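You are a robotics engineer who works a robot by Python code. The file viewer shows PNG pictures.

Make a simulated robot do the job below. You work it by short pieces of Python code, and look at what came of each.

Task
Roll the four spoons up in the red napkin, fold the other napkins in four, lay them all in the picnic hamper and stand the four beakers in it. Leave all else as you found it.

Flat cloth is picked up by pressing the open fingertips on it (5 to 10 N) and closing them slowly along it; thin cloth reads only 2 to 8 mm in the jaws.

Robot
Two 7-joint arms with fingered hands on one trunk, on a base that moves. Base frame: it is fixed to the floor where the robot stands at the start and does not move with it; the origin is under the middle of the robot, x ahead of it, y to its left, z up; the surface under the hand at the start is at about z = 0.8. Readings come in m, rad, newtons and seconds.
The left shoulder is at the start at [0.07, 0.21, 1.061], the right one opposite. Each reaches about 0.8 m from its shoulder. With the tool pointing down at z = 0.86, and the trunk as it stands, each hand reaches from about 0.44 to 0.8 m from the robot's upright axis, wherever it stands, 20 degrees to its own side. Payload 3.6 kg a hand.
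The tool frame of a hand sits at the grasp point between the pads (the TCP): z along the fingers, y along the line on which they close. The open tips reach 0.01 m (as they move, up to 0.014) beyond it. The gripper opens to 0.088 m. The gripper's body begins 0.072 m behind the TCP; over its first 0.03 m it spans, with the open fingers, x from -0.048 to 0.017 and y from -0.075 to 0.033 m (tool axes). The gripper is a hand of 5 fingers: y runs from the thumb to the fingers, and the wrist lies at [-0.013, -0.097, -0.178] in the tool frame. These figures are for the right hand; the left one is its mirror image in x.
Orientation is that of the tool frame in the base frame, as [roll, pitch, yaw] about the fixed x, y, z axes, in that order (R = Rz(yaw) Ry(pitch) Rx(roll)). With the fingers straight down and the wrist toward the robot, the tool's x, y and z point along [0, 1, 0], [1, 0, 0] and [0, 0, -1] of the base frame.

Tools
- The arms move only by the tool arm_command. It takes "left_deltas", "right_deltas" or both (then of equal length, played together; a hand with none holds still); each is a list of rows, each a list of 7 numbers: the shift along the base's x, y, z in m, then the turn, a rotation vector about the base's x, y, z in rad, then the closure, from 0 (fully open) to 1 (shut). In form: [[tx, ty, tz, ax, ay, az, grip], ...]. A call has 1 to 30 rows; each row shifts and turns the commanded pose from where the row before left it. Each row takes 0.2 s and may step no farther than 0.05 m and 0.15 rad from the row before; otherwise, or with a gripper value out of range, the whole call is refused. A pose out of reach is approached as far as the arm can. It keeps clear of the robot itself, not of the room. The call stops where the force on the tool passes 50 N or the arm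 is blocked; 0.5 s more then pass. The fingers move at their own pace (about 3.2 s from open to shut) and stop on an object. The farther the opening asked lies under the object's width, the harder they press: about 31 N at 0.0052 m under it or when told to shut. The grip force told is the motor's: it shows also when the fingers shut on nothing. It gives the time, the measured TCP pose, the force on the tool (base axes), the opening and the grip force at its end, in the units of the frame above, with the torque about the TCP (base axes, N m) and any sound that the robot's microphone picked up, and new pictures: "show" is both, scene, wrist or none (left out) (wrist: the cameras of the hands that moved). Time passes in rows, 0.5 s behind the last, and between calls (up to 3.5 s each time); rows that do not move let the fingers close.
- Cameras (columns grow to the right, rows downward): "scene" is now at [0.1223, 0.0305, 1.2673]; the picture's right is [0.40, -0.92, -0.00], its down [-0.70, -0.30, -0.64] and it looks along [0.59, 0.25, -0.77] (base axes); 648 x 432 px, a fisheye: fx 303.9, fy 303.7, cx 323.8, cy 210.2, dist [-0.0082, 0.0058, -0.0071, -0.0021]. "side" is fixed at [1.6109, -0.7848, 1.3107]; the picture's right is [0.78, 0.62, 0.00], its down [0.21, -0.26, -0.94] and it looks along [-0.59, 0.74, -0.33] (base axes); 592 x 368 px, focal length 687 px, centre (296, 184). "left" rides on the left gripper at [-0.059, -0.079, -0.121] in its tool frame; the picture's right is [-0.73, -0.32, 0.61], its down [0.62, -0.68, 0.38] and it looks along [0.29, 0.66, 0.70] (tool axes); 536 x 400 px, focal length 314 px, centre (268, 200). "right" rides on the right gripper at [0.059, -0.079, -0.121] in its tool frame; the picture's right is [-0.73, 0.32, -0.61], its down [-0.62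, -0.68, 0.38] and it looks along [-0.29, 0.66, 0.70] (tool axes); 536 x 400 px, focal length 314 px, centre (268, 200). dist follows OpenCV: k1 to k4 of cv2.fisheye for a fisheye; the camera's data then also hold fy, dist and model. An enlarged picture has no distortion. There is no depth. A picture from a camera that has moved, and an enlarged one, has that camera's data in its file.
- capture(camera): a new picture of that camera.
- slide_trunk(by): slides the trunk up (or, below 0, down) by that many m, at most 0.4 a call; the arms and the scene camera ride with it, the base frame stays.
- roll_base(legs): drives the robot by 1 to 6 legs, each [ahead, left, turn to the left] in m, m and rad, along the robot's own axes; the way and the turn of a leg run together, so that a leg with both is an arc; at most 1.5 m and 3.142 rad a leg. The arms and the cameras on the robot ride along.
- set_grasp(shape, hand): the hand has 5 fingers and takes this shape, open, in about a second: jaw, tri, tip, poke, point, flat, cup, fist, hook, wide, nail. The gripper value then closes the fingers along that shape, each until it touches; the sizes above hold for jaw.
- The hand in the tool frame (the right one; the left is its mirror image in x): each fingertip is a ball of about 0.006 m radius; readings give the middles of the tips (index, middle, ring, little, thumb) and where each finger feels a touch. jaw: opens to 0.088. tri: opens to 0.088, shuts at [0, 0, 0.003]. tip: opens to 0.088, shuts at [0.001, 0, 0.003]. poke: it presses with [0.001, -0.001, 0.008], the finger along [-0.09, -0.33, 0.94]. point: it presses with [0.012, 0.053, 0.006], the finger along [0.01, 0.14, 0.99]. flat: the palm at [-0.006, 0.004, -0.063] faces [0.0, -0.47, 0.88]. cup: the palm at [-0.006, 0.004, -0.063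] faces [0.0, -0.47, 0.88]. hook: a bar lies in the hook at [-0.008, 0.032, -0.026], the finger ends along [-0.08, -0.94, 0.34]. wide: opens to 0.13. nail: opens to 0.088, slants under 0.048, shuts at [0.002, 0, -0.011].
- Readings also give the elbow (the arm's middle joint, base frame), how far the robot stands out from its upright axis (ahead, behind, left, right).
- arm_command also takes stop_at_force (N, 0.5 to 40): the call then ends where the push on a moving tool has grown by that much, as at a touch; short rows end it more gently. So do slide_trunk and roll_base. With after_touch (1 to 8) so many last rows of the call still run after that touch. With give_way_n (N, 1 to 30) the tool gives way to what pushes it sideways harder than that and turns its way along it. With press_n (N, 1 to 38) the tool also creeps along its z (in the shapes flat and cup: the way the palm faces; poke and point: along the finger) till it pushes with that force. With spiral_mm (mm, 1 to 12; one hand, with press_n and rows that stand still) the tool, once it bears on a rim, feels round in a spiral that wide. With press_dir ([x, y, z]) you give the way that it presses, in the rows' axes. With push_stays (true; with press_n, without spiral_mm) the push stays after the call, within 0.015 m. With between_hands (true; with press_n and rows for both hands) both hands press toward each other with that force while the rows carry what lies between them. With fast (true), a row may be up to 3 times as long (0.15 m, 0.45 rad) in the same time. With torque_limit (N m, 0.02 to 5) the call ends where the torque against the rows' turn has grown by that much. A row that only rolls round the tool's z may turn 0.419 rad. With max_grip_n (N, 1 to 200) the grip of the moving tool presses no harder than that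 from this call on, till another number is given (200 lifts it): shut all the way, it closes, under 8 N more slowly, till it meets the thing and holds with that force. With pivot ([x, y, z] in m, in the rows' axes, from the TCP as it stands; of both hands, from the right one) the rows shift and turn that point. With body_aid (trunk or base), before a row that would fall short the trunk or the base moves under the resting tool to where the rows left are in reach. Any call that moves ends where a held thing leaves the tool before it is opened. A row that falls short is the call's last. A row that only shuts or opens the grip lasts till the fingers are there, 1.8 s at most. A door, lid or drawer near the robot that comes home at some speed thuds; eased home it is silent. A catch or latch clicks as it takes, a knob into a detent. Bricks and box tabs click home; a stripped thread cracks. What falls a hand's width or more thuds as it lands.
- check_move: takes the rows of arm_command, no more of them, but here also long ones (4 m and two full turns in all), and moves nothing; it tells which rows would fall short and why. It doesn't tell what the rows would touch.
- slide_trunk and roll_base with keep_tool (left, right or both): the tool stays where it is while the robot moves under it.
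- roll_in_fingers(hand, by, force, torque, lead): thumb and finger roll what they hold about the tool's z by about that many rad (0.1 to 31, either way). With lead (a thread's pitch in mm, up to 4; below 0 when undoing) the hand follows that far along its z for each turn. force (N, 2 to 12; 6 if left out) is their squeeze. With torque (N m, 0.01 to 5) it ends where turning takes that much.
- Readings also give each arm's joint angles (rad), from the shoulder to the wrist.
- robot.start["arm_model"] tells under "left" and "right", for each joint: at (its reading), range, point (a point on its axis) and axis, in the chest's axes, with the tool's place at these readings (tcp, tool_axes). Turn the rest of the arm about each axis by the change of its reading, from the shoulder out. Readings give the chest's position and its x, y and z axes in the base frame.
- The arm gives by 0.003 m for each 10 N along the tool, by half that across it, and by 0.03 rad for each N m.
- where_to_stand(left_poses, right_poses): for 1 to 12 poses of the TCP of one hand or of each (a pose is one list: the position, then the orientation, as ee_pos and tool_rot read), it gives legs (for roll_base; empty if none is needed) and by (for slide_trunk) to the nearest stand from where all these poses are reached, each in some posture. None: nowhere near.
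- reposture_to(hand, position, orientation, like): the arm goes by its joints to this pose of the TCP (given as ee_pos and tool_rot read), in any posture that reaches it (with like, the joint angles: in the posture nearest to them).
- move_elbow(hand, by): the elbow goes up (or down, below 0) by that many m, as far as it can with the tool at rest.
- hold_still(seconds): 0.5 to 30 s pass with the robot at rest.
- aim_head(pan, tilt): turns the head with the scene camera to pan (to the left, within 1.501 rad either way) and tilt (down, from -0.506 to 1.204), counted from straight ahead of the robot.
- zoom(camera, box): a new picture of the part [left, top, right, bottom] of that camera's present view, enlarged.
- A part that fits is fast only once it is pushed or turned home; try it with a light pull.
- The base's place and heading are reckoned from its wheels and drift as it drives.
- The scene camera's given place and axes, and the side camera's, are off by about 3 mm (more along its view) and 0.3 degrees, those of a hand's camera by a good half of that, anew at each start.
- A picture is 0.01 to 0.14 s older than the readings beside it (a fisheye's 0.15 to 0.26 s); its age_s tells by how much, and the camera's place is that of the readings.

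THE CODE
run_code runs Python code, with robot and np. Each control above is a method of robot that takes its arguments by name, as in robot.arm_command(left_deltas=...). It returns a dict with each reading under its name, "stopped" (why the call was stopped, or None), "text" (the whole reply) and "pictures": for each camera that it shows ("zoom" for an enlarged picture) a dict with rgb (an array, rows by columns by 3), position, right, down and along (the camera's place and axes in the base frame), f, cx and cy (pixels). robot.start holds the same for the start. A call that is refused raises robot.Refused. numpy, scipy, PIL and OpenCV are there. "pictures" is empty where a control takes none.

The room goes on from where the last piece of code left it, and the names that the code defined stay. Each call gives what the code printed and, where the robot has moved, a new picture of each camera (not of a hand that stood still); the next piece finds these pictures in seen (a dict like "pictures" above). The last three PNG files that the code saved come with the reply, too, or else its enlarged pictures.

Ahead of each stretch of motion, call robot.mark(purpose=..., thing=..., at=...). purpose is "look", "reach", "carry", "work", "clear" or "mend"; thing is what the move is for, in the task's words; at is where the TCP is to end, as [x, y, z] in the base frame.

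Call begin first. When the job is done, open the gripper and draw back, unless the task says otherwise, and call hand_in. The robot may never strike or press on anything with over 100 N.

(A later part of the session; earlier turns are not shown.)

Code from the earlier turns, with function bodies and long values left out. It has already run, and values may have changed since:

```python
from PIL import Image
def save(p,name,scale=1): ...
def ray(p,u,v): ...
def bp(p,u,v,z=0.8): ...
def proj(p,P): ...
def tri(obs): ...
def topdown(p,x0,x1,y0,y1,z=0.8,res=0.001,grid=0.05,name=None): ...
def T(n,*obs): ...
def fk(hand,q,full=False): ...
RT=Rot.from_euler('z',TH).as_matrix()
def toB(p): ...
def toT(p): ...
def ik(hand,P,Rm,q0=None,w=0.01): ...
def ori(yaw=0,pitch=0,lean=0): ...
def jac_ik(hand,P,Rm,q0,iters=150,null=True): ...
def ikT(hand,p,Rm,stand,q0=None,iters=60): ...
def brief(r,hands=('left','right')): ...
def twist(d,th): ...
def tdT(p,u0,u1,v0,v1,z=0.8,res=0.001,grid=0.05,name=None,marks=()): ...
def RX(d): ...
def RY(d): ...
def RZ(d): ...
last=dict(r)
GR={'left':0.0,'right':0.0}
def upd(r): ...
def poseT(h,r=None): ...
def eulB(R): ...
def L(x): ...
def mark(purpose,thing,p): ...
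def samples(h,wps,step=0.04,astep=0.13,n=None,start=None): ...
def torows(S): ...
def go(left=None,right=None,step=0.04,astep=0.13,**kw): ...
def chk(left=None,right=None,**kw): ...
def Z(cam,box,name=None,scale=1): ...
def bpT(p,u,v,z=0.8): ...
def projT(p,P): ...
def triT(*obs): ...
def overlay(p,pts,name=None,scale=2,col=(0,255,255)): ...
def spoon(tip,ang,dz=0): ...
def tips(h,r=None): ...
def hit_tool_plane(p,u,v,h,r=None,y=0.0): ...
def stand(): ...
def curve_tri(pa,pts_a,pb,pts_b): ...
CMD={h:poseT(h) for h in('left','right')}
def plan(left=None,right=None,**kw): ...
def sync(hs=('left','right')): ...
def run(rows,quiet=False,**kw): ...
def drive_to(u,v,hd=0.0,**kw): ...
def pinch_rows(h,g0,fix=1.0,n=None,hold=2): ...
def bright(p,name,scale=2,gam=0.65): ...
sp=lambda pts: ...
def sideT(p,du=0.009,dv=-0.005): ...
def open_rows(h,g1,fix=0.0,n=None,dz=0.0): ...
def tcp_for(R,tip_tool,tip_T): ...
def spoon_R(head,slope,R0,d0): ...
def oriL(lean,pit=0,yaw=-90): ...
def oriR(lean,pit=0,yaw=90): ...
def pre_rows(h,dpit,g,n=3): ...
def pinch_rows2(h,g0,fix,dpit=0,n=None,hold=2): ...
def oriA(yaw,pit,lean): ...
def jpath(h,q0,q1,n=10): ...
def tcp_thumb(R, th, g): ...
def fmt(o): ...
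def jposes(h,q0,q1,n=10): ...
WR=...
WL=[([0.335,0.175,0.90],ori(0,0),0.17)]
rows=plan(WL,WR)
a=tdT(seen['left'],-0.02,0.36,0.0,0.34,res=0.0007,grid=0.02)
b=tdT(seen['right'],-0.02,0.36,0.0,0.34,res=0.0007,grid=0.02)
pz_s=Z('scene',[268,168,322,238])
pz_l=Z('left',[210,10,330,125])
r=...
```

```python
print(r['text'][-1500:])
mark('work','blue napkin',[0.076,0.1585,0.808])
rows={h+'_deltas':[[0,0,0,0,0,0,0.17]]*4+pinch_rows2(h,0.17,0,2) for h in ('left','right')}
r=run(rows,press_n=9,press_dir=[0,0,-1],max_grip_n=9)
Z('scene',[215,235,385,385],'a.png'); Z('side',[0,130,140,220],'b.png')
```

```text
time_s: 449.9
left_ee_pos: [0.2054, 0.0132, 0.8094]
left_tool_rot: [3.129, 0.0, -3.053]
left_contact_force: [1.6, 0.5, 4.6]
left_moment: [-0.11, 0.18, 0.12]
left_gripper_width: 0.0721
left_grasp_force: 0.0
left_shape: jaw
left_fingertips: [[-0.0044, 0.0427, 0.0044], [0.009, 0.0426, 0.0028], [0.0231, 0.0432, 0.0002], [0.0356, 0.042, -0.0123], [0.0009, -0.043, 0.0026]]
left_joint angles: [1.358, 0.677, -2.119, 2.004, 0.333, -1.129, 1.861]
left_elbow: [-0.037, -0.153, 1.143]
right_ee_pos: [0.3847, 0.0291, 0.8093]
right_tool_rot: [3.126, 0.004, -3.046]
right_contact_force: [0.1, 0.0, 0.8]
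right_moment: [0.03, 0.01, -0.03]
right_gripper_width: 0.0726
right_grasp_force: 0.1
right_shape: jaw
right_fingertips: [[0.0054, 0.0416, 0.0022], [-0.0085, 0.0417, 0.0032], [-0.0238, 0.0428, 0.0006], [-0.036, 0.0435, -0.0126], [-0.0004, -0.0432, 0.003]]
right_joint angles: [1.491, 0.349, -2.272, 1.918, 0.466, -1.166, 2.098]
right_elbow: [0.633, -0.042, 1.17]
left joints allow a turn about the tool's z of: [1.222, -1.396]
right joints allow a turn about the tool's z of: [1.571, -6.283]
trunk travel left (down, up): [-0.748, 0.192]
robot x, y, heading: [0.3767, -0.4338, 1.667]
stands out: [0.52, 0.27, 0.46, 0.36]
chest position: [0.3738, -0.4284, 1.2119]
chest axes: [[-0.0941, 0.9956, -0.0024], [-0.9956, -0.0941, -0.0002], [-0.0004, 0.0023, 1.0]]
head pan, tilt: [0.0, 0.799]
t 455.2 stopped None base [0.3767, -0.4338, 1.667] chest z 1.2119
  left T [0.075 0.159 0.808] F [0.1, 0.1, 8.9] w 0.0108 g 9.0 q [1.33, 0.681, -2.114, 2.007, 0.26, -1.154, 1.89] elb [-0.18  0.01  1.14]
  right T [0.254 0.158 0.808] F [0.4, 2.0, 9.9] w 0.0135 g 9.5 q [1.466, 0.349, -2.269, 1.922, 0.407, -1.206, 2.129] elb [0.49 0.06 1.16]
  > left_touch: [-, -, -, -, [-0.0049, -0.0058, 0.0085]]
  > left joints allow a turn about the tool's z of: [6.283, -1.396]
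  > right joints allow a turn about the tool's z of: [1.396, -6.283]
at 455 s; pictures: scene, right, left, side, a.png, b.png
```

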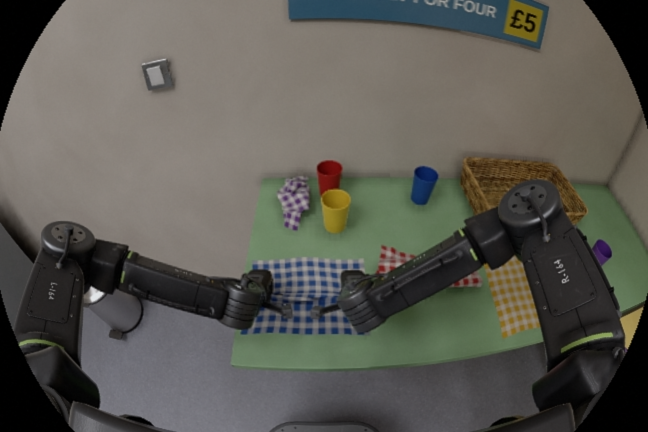

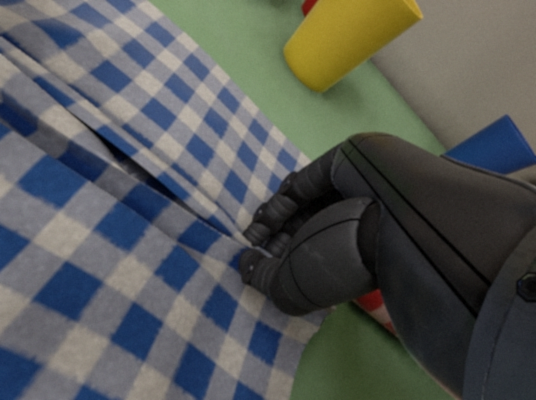

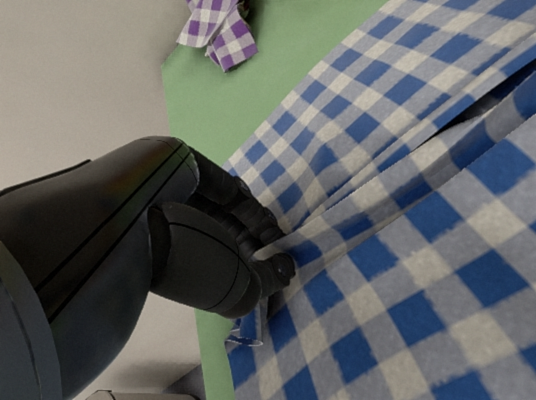

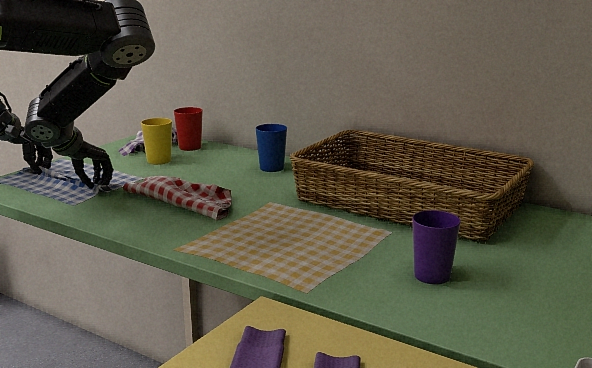

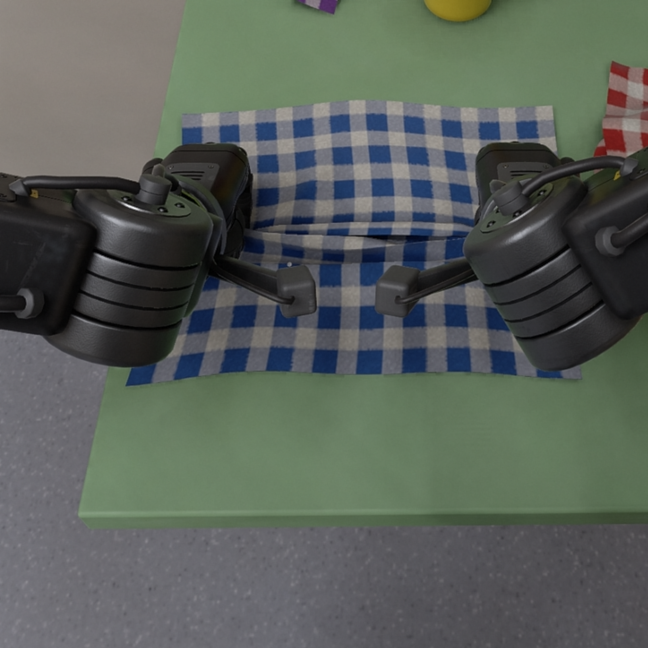

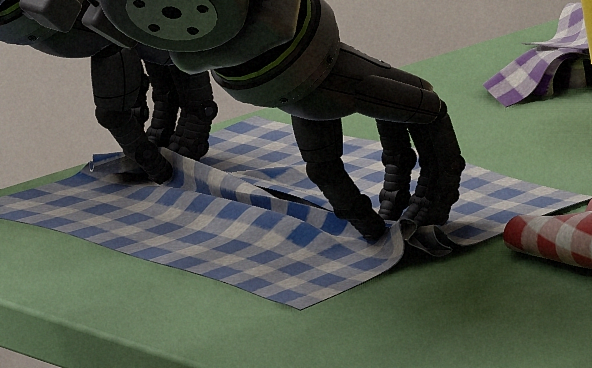

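```python
bright(Z('side',[78,168,120,200]),'a.png',1.6)
bright(Z('right',[60,110,330,330]),'b.png',1.6,0.6)
bright(Z('left',[200,170,460,390]),'c.png',1.6,0.6)
for h in ('left','right'): print(np.round((tips(h)-poseT(h)[0])@poseT(h)[1],4))
```

```text
[[-0.004  0.009  0.002]
 [ 0.009  0.01   0.003]
 [ 0.023  0.007 -0.   ]
 [ 0.036  0.009 -0.01 ]
 [-0.002 -0.004  0.   ]]
[[ 0.005  0.01   0.002]
 [-0.009  0.013  0.002]
 [-0.023  0.008 -0.001]
 [-0.036  0.01  -0.009]
 [ 0.    -0.002 -0.001]]
at 455 s; pictures: a.png, b.png, c.png
```

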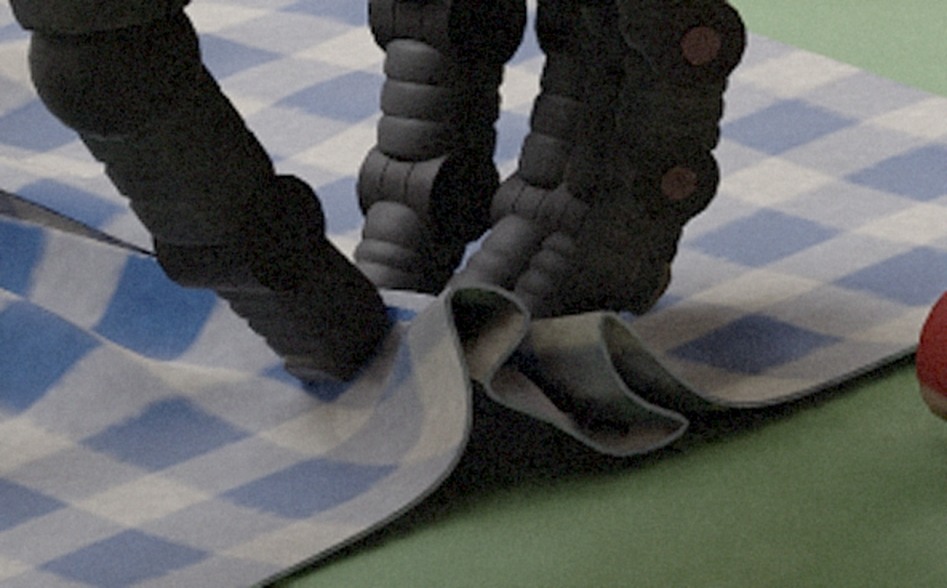

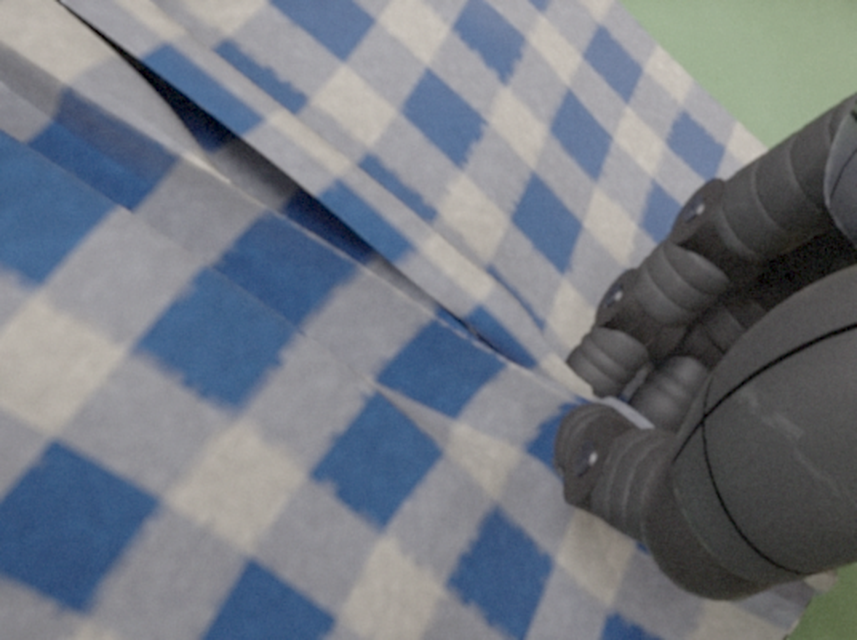

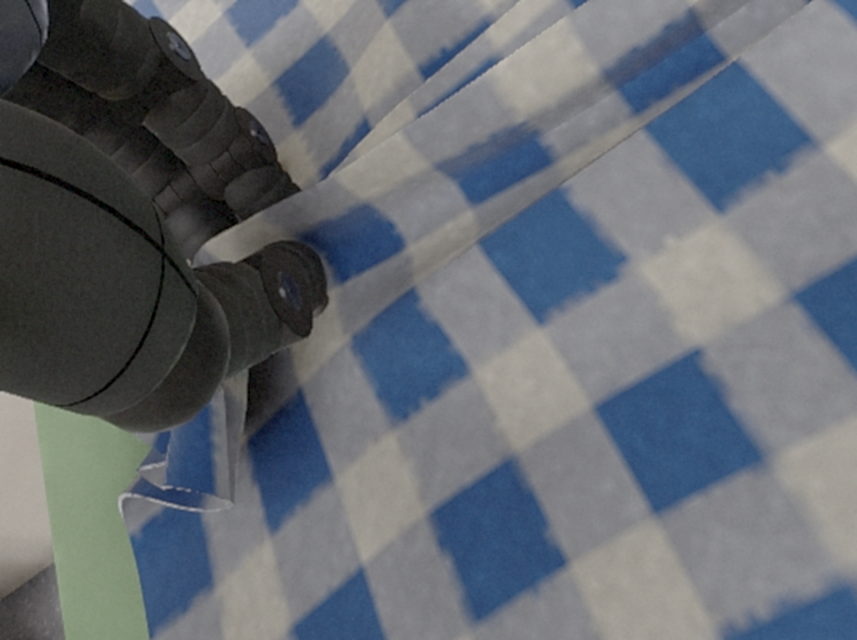

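```python
mark('mend','blue napkin',[0.076,0.1585,0.808])
def unpinch_rows(h,g1,fix=0.0,dpit=-2,n=None,extra=(0,0,0)):
    rows=open_rows(h,g1,fix,n); n=len(rows); ax=RT@(-CMD[h][1][:,0])*np.radians(dpit)/n
    for r_ in rows:
        r_[3:6]=L(ax); r_[:3]=L(np.array(r_[:3])+RT@np.array(extra,float)/n)
    return rows
rows={h+'_deltas':unpinch_rows(h,0.12,0,-2,15) for h in ('left','right')}
r=run(rows,press_n=6,press_dir=[0,0,-1])
Z('scene',[215,235,385,385],'a.png'); Z('side',[0,130,140,220],'b.png')
```

```text
t 458.9 stopped None base [0.3767, -0.4338, 1.667] chest z 1.2119
  left T [0.075 0.157 0.81 ] F [2.1, -2.1, 8.2] w 0.0791 g 8.7 q [1.346, 0.686, -2.105, 2.007, 0.325, -1.131, 1.855] elb [-0.18  0.01  1.14]
  right T [0.254 0.157 0.809] F [0.1, 1.6, 6.0] w 0.0786 g 0.0 q [1.478, 0.358, -2.257, 1.915, 0.464, -1.169, 2.093] elb [0.5  0.06 1.17]
  > left joints allow a turn about the tool's z of: [1.222, -1.396]
  > right joints allow a turn about the tool's z of: [1.571, -6.283]
at 459 s; pictures: scene, right, left, side, a.png, b.png
```

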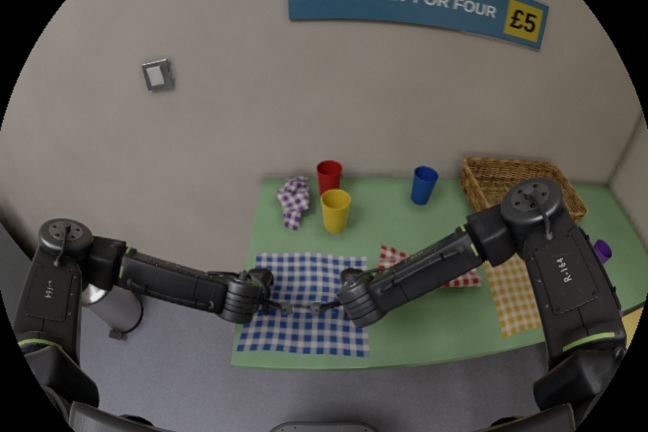

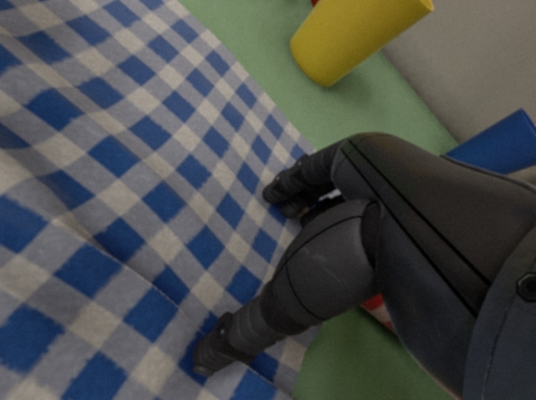

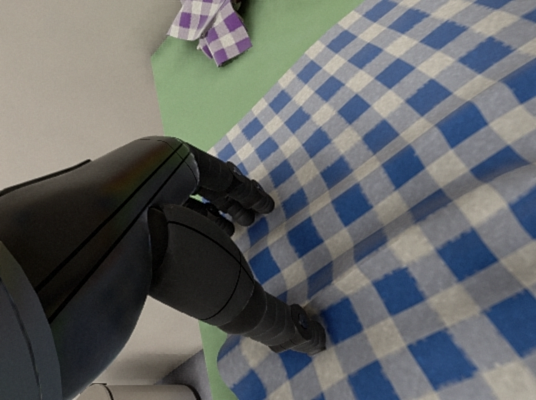

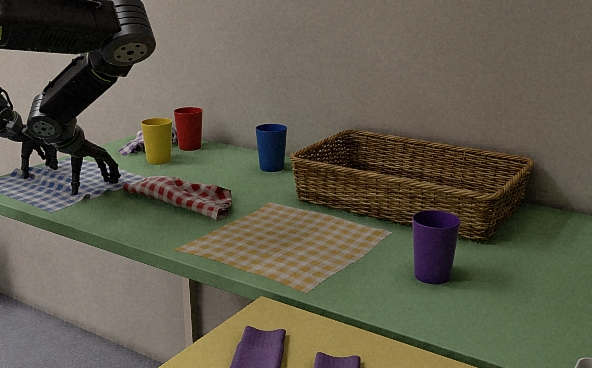

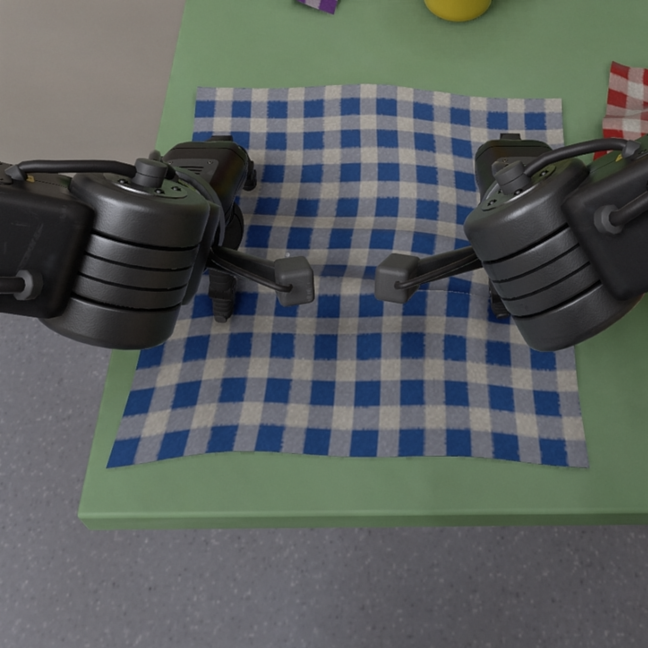

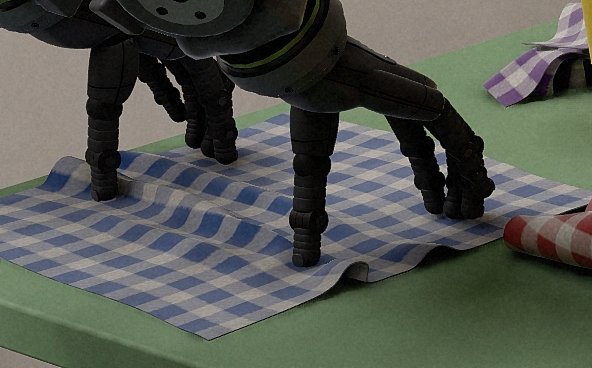

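```python
z=Z('scene',[215,215,385,385]); tdT(z,-0.02,0.36,-0.04,0.34,z=0.803,res=0.0005,grid=0.02,name='a.png')
a=tdT(seen['left'],0.02,0.22,0.08,0.30,z=0.803,res=0.0004,grid=0.02); b=tdT(seen['right'],0.12,0.32,0.08,0.30,z=0.803,res=0.0004,grid=0.02)
Image.fromarray(np.hstack([a,b])).save('b.png')
for h in ('left','right'): print(tips(h).round(4))
```

```text
[[0.079 0.2   0.807]
 [0.066 0.2   0.808]
 [0.051 0.198 0.811]
 [0.038 0.198 0.824]
 [0.075 0.113 0.806]]
[[0.249 0.203 0.806]
 [0.263 0.203 0.807]
 [0.277 0.203 0.809]
 [0.291 0.201 0.824]
 [0.254 0.112 0.807]]
at 459 s; pictures: a.png, b.png
```

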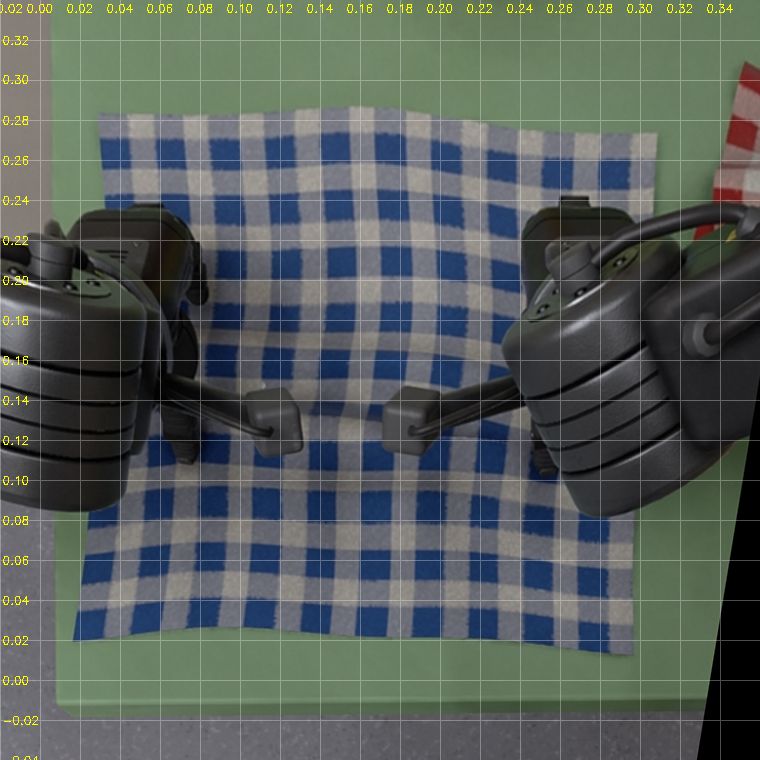

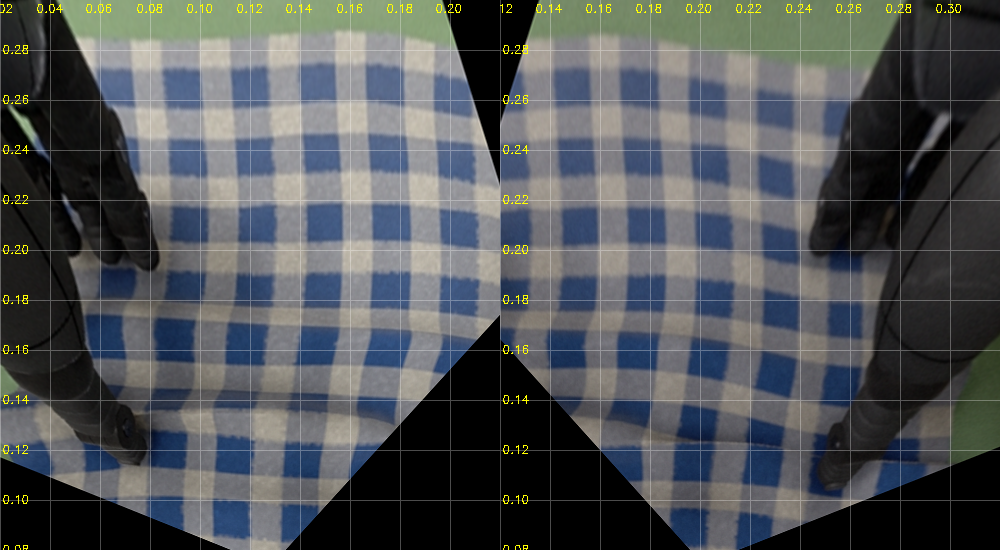

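```python
mark('work','blue napkin',[0.076,0.195,0.808])
def part_rows(h,g0,g1,fix,n,dpit=0):
    y=CMD[h][1][:,1].copy(); y[2]=0; y/=np.linalg.norm(y)
    d=RT@y*fix*(g1-g0)*0.044/n; ax=RT@(-CMD[h][1][:,0])*np.radians(dpit)/n
    return [L(np.r_[d,ax,g0+(g1-g0)*(i+1)/n]) for i in range(n)]
rows={h+'_deltas':[[0,0,0,0,0,0,0.12]]*1+part_rows(h,0.12,0.56,1,14,0.5) for h in ('left','right')}
r=run(rows,press_n=8,press_dir=[0,0,-1],max_grip_n=9)
bright(Z('side',[0,140,140,220]),'b.png',1.6)
```

```text
t 463.0 stopped None base [0.3767, -0.4338, 1.667] chest z 1.212
  left T [0.075 0.178 0.81 ] F [0.4, -0.3, 9.3] w 0.0286 g 1.0 q [1.347, 0.668, -2.086, 1.939, 0.347, -1.084, 1.824] elb [-0.18  0.02  1.14]
  right T [0.254 0.178 0.809] F [-0.2, 2.2, 9.1] w 0.0375 g 0.1 q [1.477, 0.354, -2.244, 1.852, 0.473, -1.127, 2.053] elb [0.5  0.06 1.17]
  > left_touch: [-, -, -, -, [-0.004, -0.0186, 0.0088]]
  > right_touch: [-, -, -, -, [0.0022, -0.0239, 0.0091]]
  > left joints allow a turn about the tool's z of: [1.222, -1.745]
  > right joints allow a turn about the tool's z of: [1.745, -3.316]
at 463 s; pictures: scene, right, left, side, b.png
```

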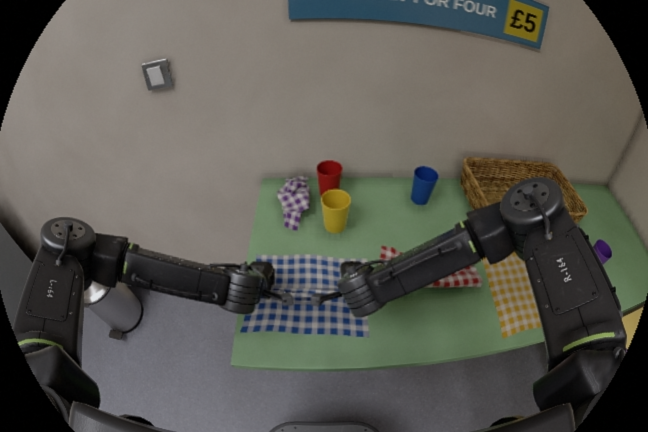

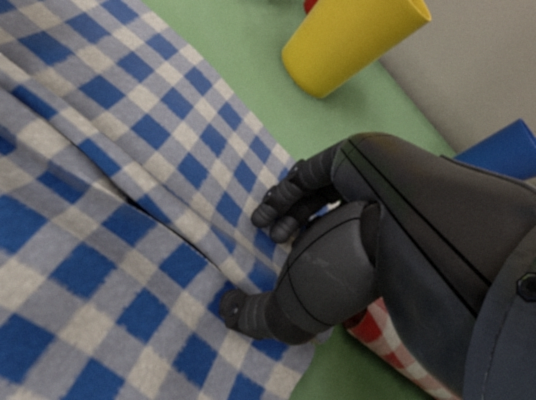

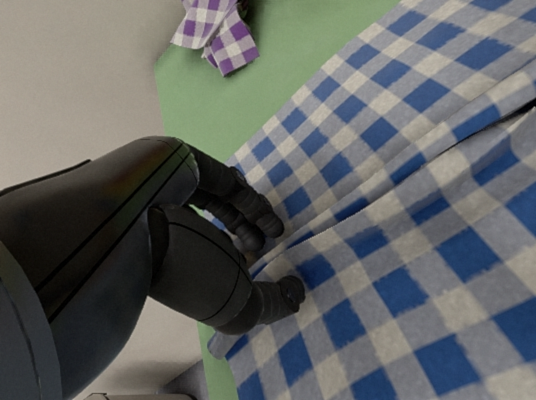

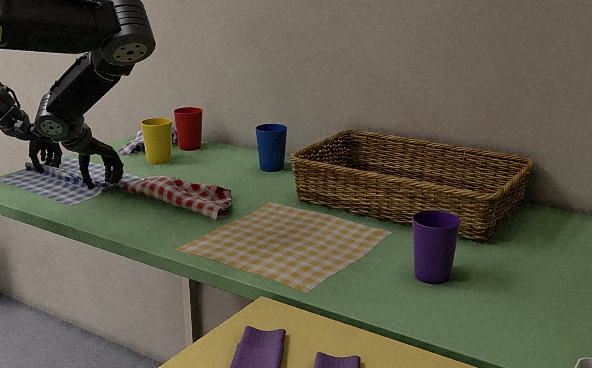

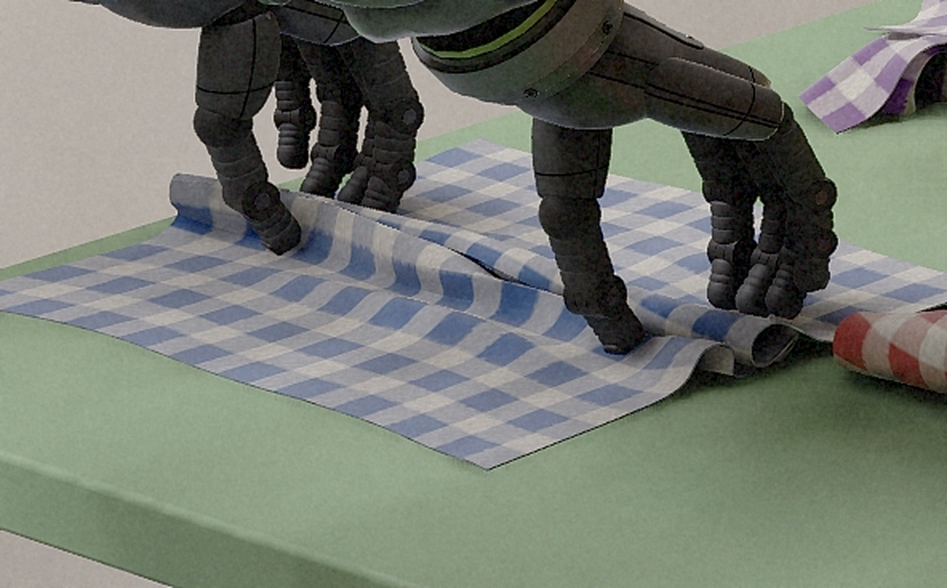

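```python
mark('mend','blue napkin',[0.033,0.101,0.808])
print([tips(h)[4].round(4) for h in ('left','right')])
rows={}
for h,tg in (('left',[0.033,0.101]),('right',[0.212,0.105])):
    a=part_rows(h,0.56,0.0,1,10,-0.5); p=CMD[h][0][:2]+sum(RT.T@np.array(x[:3]) for x in a)[:2]
    d=RT@np.r_[(np.array(tg)-p)/7,0]
    rows[h+'_deltas']=a+[L(np.r_[d,0,0,0,0.0])]*7
r=run(rows,press_n=6,press_dir=[0,0,-1])
z=Z('scene',[195,235,385,425]); tdT(z,-0.06,0.32,-0.08,0.30,z=0.803,res=0.0005,grid=0.02,name='a.png')
bright(Z('side',[0,140,140,230]),'b.png',1.6)
```

```text
[array([0.075, 0.162, 0.807]), array([0.255, 0.156, 0.807])]
t 467.4 stopped None base [0.3767, -0.4338, 1.667] chest z 1.2119
  left T [0.033 0.101 0.809] F [1.2, 0.7, 3.9] w 0.0783 g 0.2 q [1.279, 0.876, -2.138, 2.199, 0.155, -1.187, 1.864] elb [-0.23 -0.03  1.14]
  right T [0.212 0.105 0.808] F [1.3, 1.6, 7.5] w 0.0851 g 0.1 q [1.375, 0.255, -2.194, 1.988, 0.433, -1.388, 2.155] elb [0.47 0.06 1.14]
  > left joints allow a turn about the tool's z of: [1.047, -1.047]
  > right joints allow a turn about the tool's z of: [1.047, -6.283]
at 468 s; pictures: scene, right, left, side, a.png, b.png
```

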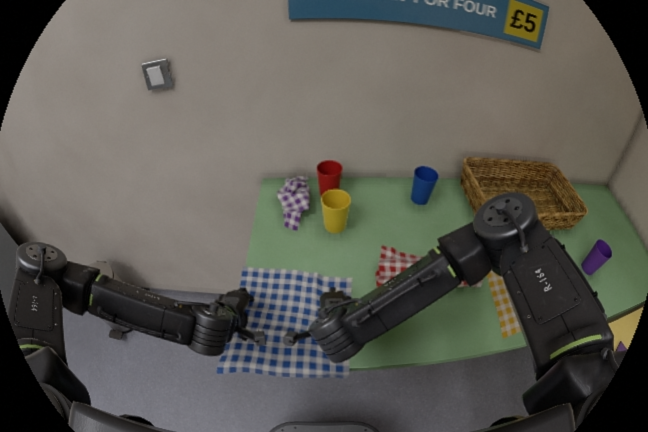

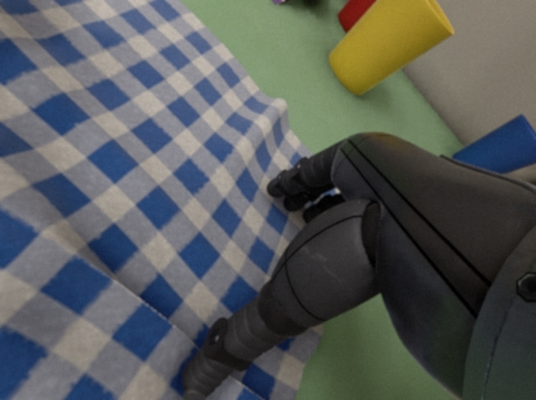

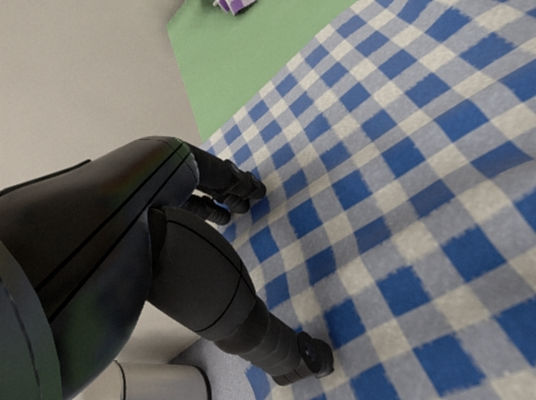

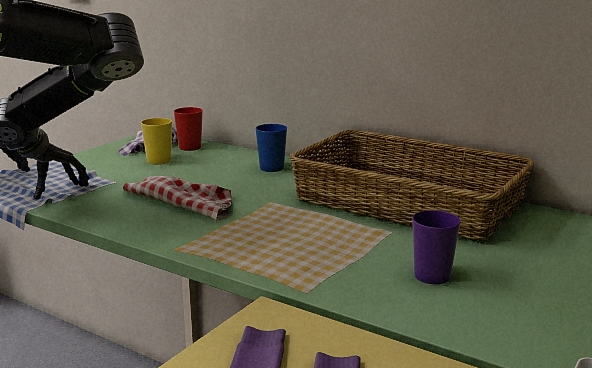

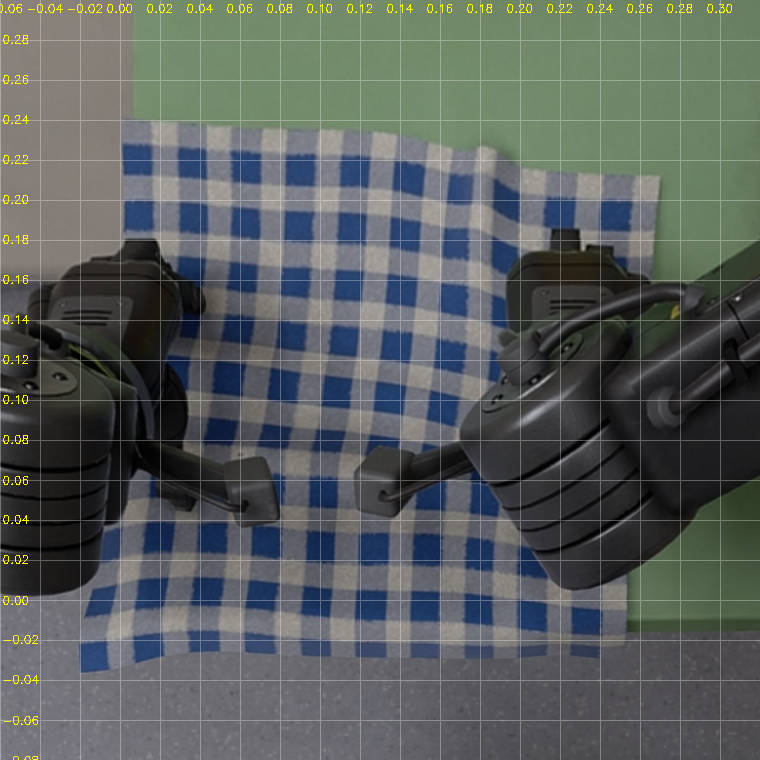

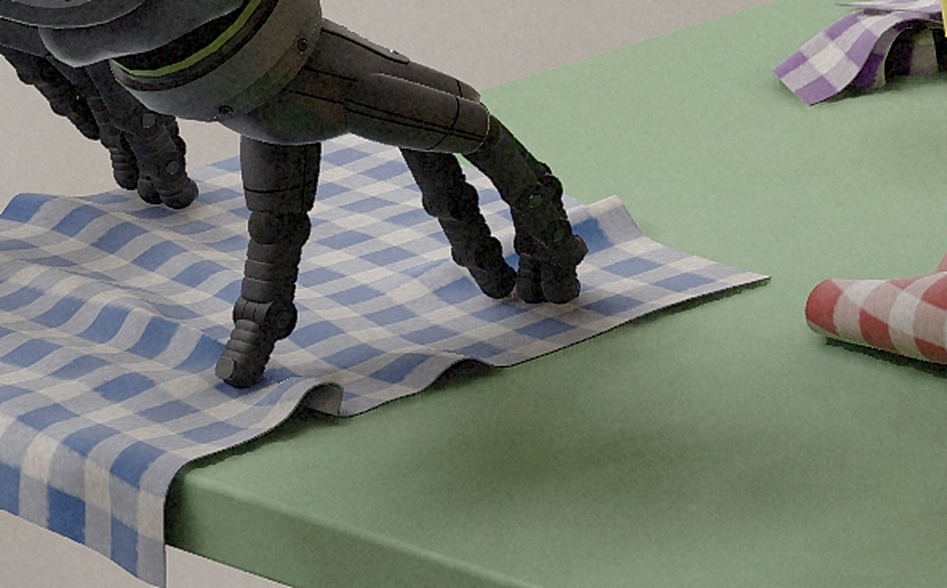

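```python
mark('work','blue napkin',[0.028,0.109,0.808])
rows={}
for h,tg in (('left',[0.027,0.109]),('right',[0.209,0.123])):
    d=RT@np.r_[(np.array(tg)-CMD[h][0][:2])/4,0]
    rows[h+'_deltas']=[L(np.r_[d,0,0,0,0.0])]*4
r=run(rows,press_n=7,press_dir=[0,0,-1])
z=Z('scene',[195,235,385,425]); tdT(z,-0.06,0.32,-0.08,0.30,z=0.803,res=0.0005,grid=0.02,name='a.png')
bright(Z('side',[0,185,60,235]),'b.png',1.6)
```

```text
t 469.7 stopped None base [0.3767, -0.4338, 1.667] chest z 1.2118
  left T [0.026 0.109 0.809] F [2.0, -1.5, 6.9] w 0.078 g 0.2 q [1.288, 0.892, -2.135, 2.178, 0.159, -1.154, 1.848] elb [-0.23 -0.03  1.14]
  right T [0.208 0.121 0.808] F [0.0, -1.7, 5.8] w 0.0834 g 0.0 q [1.381, 0.255, -2.175, 1.936, 0.456, -1.342, 2.114] elb [0.46 0.06 1.14]
  > left joints allow a turn about the tool's z of: [1.047, -0.349]
  > right joints allow a turn about the tool's z of: [1.396, -6.283]
at 470 s; pictures: scene, right, left, side, a.png, b.png
```

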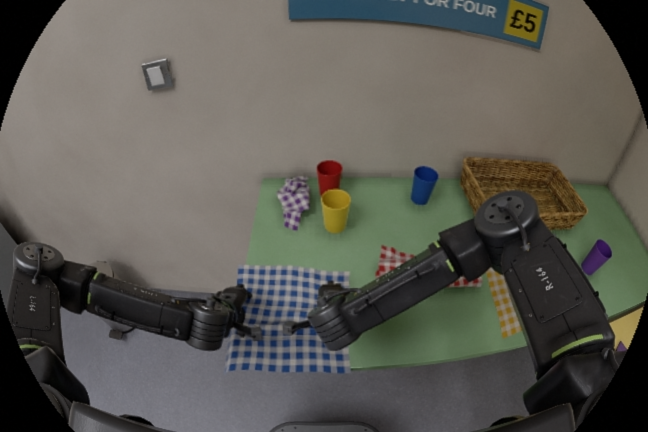

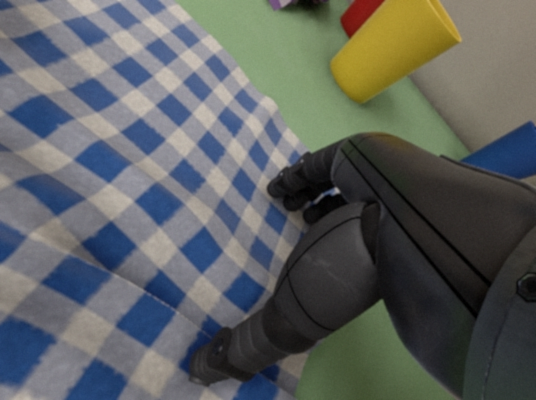

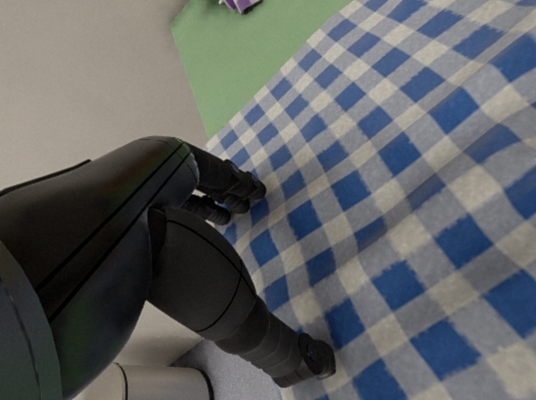

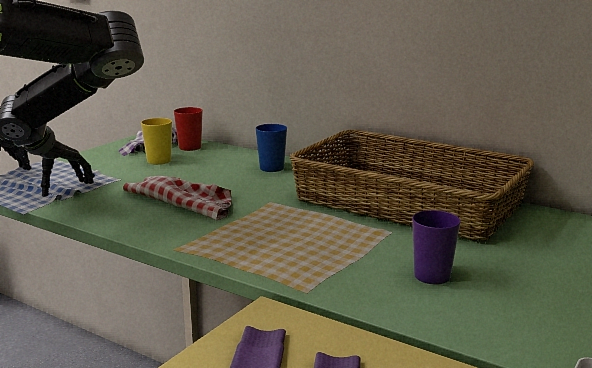

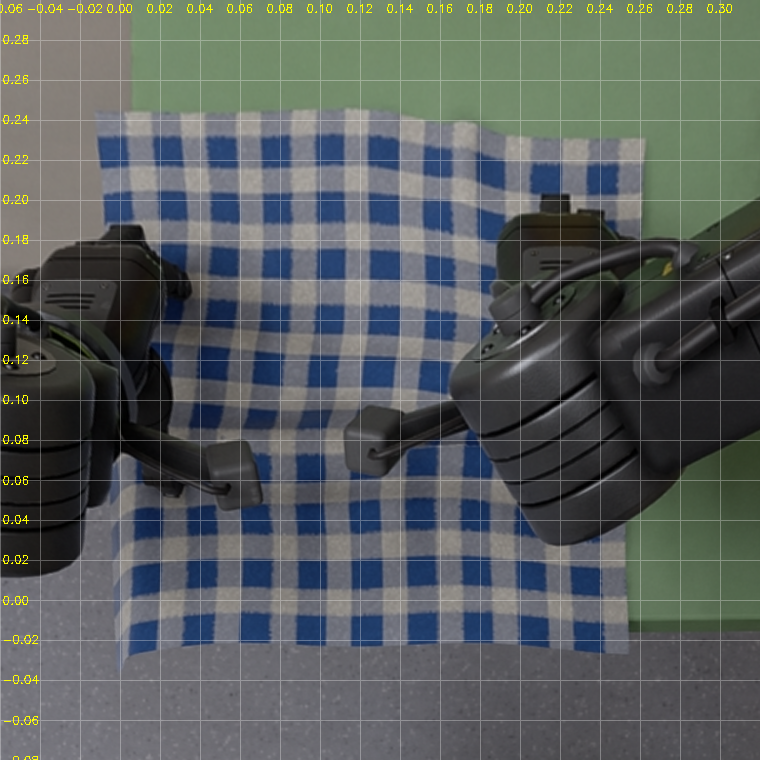

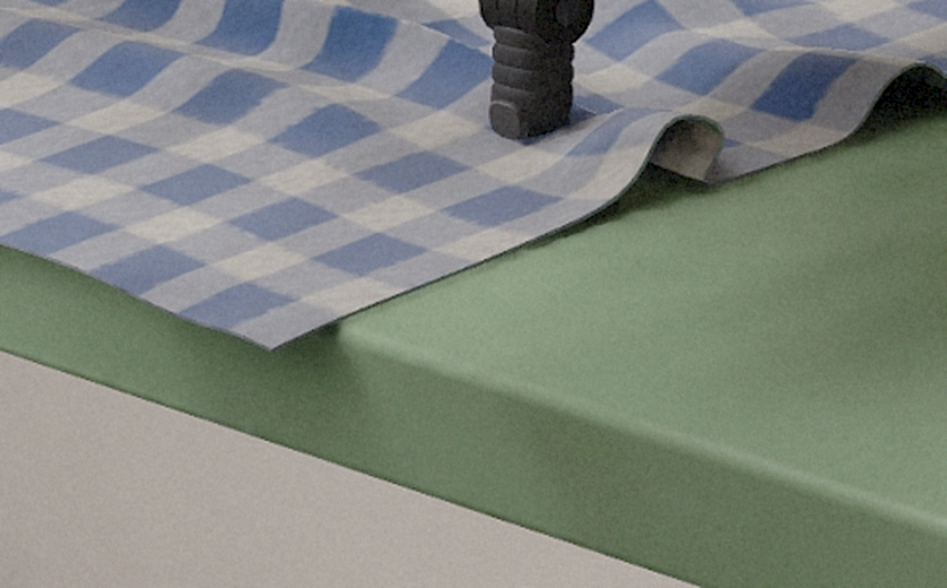

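```python
def foldpath(u,ve,pit0,pit1,lean,yaw=0):
    out=[]
    for s in np.linspace(0,1,9):
        v=-0.012+(ve+0.012)*s; z=0.81+0.105*np.sin(np.pi*s)+0.01*s
        pit=np.interp(s,[0,0.25,0.7,1],[pit0,10,-25,pit1])
        out.append(([u,v,z],oriA(yaw,pit,lean)))
    return out
print(oriA(0,0,20)[:,2])
res=[]
for vr in (-0.36,-0.40,-0.44):
  for zc in (1.21,1.13):
    for ln in (0,20,35):
        st=(0.13,vr,0,zc); line=''
        for h,u,sg in(('left',0.035,-1),('right',0.21,1)):
            P=foldpath(u,0.225,40,-35,sg*ln)[::-1]
            q=np.array([1.45,0.3,-2.05,1.2,1.55,-1.0,1.0]); ms=[]; dq=0; e=0
            for p,R in P:
                o=ikT(h,p,R,st,q); dq=max(dq,np.abs(o[0]-q).max()) if ms else 0; q=o[0]; ms.append(o[3]); e=max(e,o[1]+0.1*o[2])
            line+=' %s m%.2f e%.3f dq%.2f q0%s'%(h[0],min(ms),e,dq,np.round(q,1))
        print(vr,zc,ln,line)
```

```text
[-0.342  0.    -0.94 ]
-0.36 1.21 0  l m0.00 e0.000 dq2.05 q0[-0.5  0.4 -0.6  2.1 -1.4 -0.7  1.5] r m0.00 e0.069 dq2.05 q0[-0.4  0.4 -0.8  2.1 -1.4 -0.9  1.5]
-0.36 1.21 20  l m0.16 e0.000 dq0.71 q0[-0.1  0.8 -1.1  2.1 -1.3 -0.9  2. ] r m0.17 e0.000 dq0.75 q0[-0.2  0.7 -1.   2.1 -1.3 -0.8  2. ]
-0.36 1.21 35  l m0.22 e0.000 dq0.76 q0[-0.   0.9 -1.2  2.  -1.6 -0.7  2.6] r m0.22 e0.000 dq0.75 q0[-0.   0.9 -1.2  2.  -1.5 -0.7  2.5]
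-0.36 1.13 0  l m0.00 e0.130 dq0.67 q0[ 2.  -0.4 -2.6  2.5  0.6 -1.4  3. ] r m0.00 e0.115 dq0.61 q0[ 2.  -0.4 -2.6  2.4  0.6 -1.4  3. ]
-0.36 1.13 20  l m0.00 e0.011 dq0.96 q0[-0.1  0.9 -1.   2.4 -1.1 -0.9  1.8] r m0.00 e0.006 dq1.10 q0[-0.2  0.8 -1.   2.4 -1.1 -0.9  1.7]
-0.36 1.13 35  l m0.04 e0.000 dq0.71 q0[ 0.2  1.1 -1.3  2.3 -1.3 -0.8  2.3] r m0.04 e0.000 dq0.70 q0[ 0.2  1.  -1.3  2.3 -1.2 -0.8  2.3]
-0.4 1.21 0  l m0.07 e0.018 dq1.77 q0[-0.4  0.3 -0.6  2.  -1.3 -0.7  1.4] r m0.00 e0.042 dq1.90 q0[-0.3  0.4 -0.8  2.  -1.2 -0.9  1.4]
-0.4 1.21 20  l m0.00 e0.272 dq1.84 q0[ 0.4 -0.1 -0.   0.   2.9 -1.4 -2.8] r m0.00 e0.274 dq2.06 q0[ 0.4 -0.1  0.   0.   2.9 -1.4 -2.9]
-0.4 1.21 35  l m0.33 e0.000 dq0.83 q0[ 0.   0.9 -1.1  1.9 -1.5 -0.6  2.6] r m0.32 e0.000 dq0.81 q0[ 0.   0.8 -1.1  1.9 -1.5 -0.6  2.5]
-0.4 1.13 0  l m0.00 e0.045 dq2.30 q0[-0.3  0.4 -0.7  2.3 -1.  -0.9  1.1] r m0.00 e0.134 dq0.78 q0[ 2.  -0.4 -2.6  2.4  0.6 -1.4  3. ]
-0.4 1.13 20  l m0.08 e0.000 dq0.71 q0[ 0.1  0.9 -1.1  2.3 -1.  -1.   1.8] r m0.09 e0.000 dq0.75 q0[ 0.1  0.8 -1.1  2.3 -0.9 -0.9  1.7]
-0.4 1.13 35  l m0.15 e0.000 dq0.72 q0[ 0.3  1.  -1.3  2.2 -1.2 -0.8  2.3] r m0.15 e0.000 dq0.70 q0[ 0.3  1.  -1.3  2.2 -1.1 -0.8  2.3]
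-0.44 1.21 0  l m0.03 e0.052 dq1.49 q0[-0.2  0.4 -0.7  2.  -1.1 -0.8  1.4] r m0.00 e0.241 dq1.96 q0[ 0.4 -0.3 -0.   0.  -2.9 -1.4  2.8]
-0.44 1.21 20  l m0.00 e0.248 dq1.78 q0[ 0.5 -0.1 -0.   0.   2.8 -1.4 -2.8] r m0.00 e0.252 dq1.98 q0[ 0.5 -0.1  0.1  0.   2.8 -1.4 -2.8]
-0.44 1.21 35  l m0.00 e0.214 dq0.89 q0[ 0.5  0.  -0.3  0.   2.9 -1.4 -2.4] r m0.00 e0.217 dq0.95 q0[ 0.5 -0.  -0.3  0.   2.9 -1.4 -2.4]
-0.44 1.13 0  l m0.00 e0.297 dq3.21 q0[ 0.5 -0.4  0.1  0.  -2.9 -1.4  2.7] r m0.00 e0.297 dq3.11 q0[ 0.5 -0.4  0.1  0.  -2.9 -1.4  2.6]
-0.44 1.13 20  l m0.19 e0.026 dq0.66 q0[ 0.3  0.9 -1.3  2.2 -0.9 -1.   1.9] r m0.20 e0.027 dq0.69 q0[ 0.3  0.8 -1.2  2.2 -0.8 -1.   1.8]
-0.44 1.13 35  l m0.00 e0.253 dq0.94 q0[ 0.6  0.  -0.4  0.   2.9 -1.4 -2.2] r m0.00 e0.258 dq1.01 q0[ 0.6  0.  -0.4  0.   2.9 -1.4 -2.3]
at 470 s; pictures: none, as the robot has not moved
```

```python
mark('reach','blue napkin',[0.035,0.0,0.80])
rows=plan([([0.03,0.109,0.83],None,0.1,2),([0.085,0.10,0.87],oriA(0,5,-22),0.4,4)],[([0.21,0.121,0.83],None,0.1,2),([0.285,0.10,0.87],oriA(0,5,22),0.4,4)])
t=robot.check_move(**rows)['text']; print(t[:200])
if t.startswith('every'):
    r=run(rows)
    r=drive_to(0.13,-0.36)
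    z=Z('scene',[215,235,425,425]); tdT(z,-0.06,0.32,-0.08,0.30,z=0.802,res=0.0005,grid=0.02,name='a.png')
    a=tdT(seen['left'],-0.04,0.28,-0.06,0.26,z=0.802,res=0.0006,grid=0.02); b=tdT(seen['right'],-0.04,0.28,-0.06,0.26,z=0.802,res=0.0006,grid=0.02)
    Image.fromarray(np.hstack([a,b])).save('b.png')
```

```text
every row is in reach
left fingertips at the last pose, as now bent (base frame): [[0.223, 0.007, 0.871], [0.21, 0.007, 0.865], [0.196, 0.007, 0.861], [0.178, 0.001, 0.872], [0.228, -0.089, 0.863]]
ri
t 473.1 stopped None base [0.3767, -0.4338, 1.667] chest z 1.2126
  left T [0.086 0.101 0.867] F [0.6, 0.2, 1.0] w 0.0527 g 0.1 q [1.255, 1.005, -2.026, 2.318, 0.026, -0.944, 2.051] elb [-0.25 -0.06  1.14]
  right T [0.286 0.101 0.867] F [-0.3, -0.1, -2.6] w 0.0532 g 0.0 q [1.389, 0.838, -2.176, 2.307, 0.021, -1.037, 2.215] elb [ 0.62 -0.01  1.16]
  > left joints allow a turn about the tool's z of: [5.76, -1.222]
  > right joints allow a turn about the tool's z of: [1.047, -5.76]
t 474.9 stopped None base [0.3036, -0.5005, 1.667] chest z 1.2126
  left T [0.011 0.043 0.866] F [1.0, -0.3, 0.8] w 0.0527 g 0.1 q [1.255, 1.004, -2.026, 2.318, 0.024, -0.944, 2.051] elb [-0.33 -0.12  1.14]
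  right T [0.211 0.044 0.867] F [0.1, 0.3, -2.2] w 0.0532 g 0.1 q [1.389, 0.838, -2.176, 2.307, 0.021, -1.037, 2.215] elb [ 0.55 -0.07  1.16]
stand [ 0.127 -0.354  0.241  1.213]
at 475 s; pictures: scene, right, left, side, a.png, b.png
```

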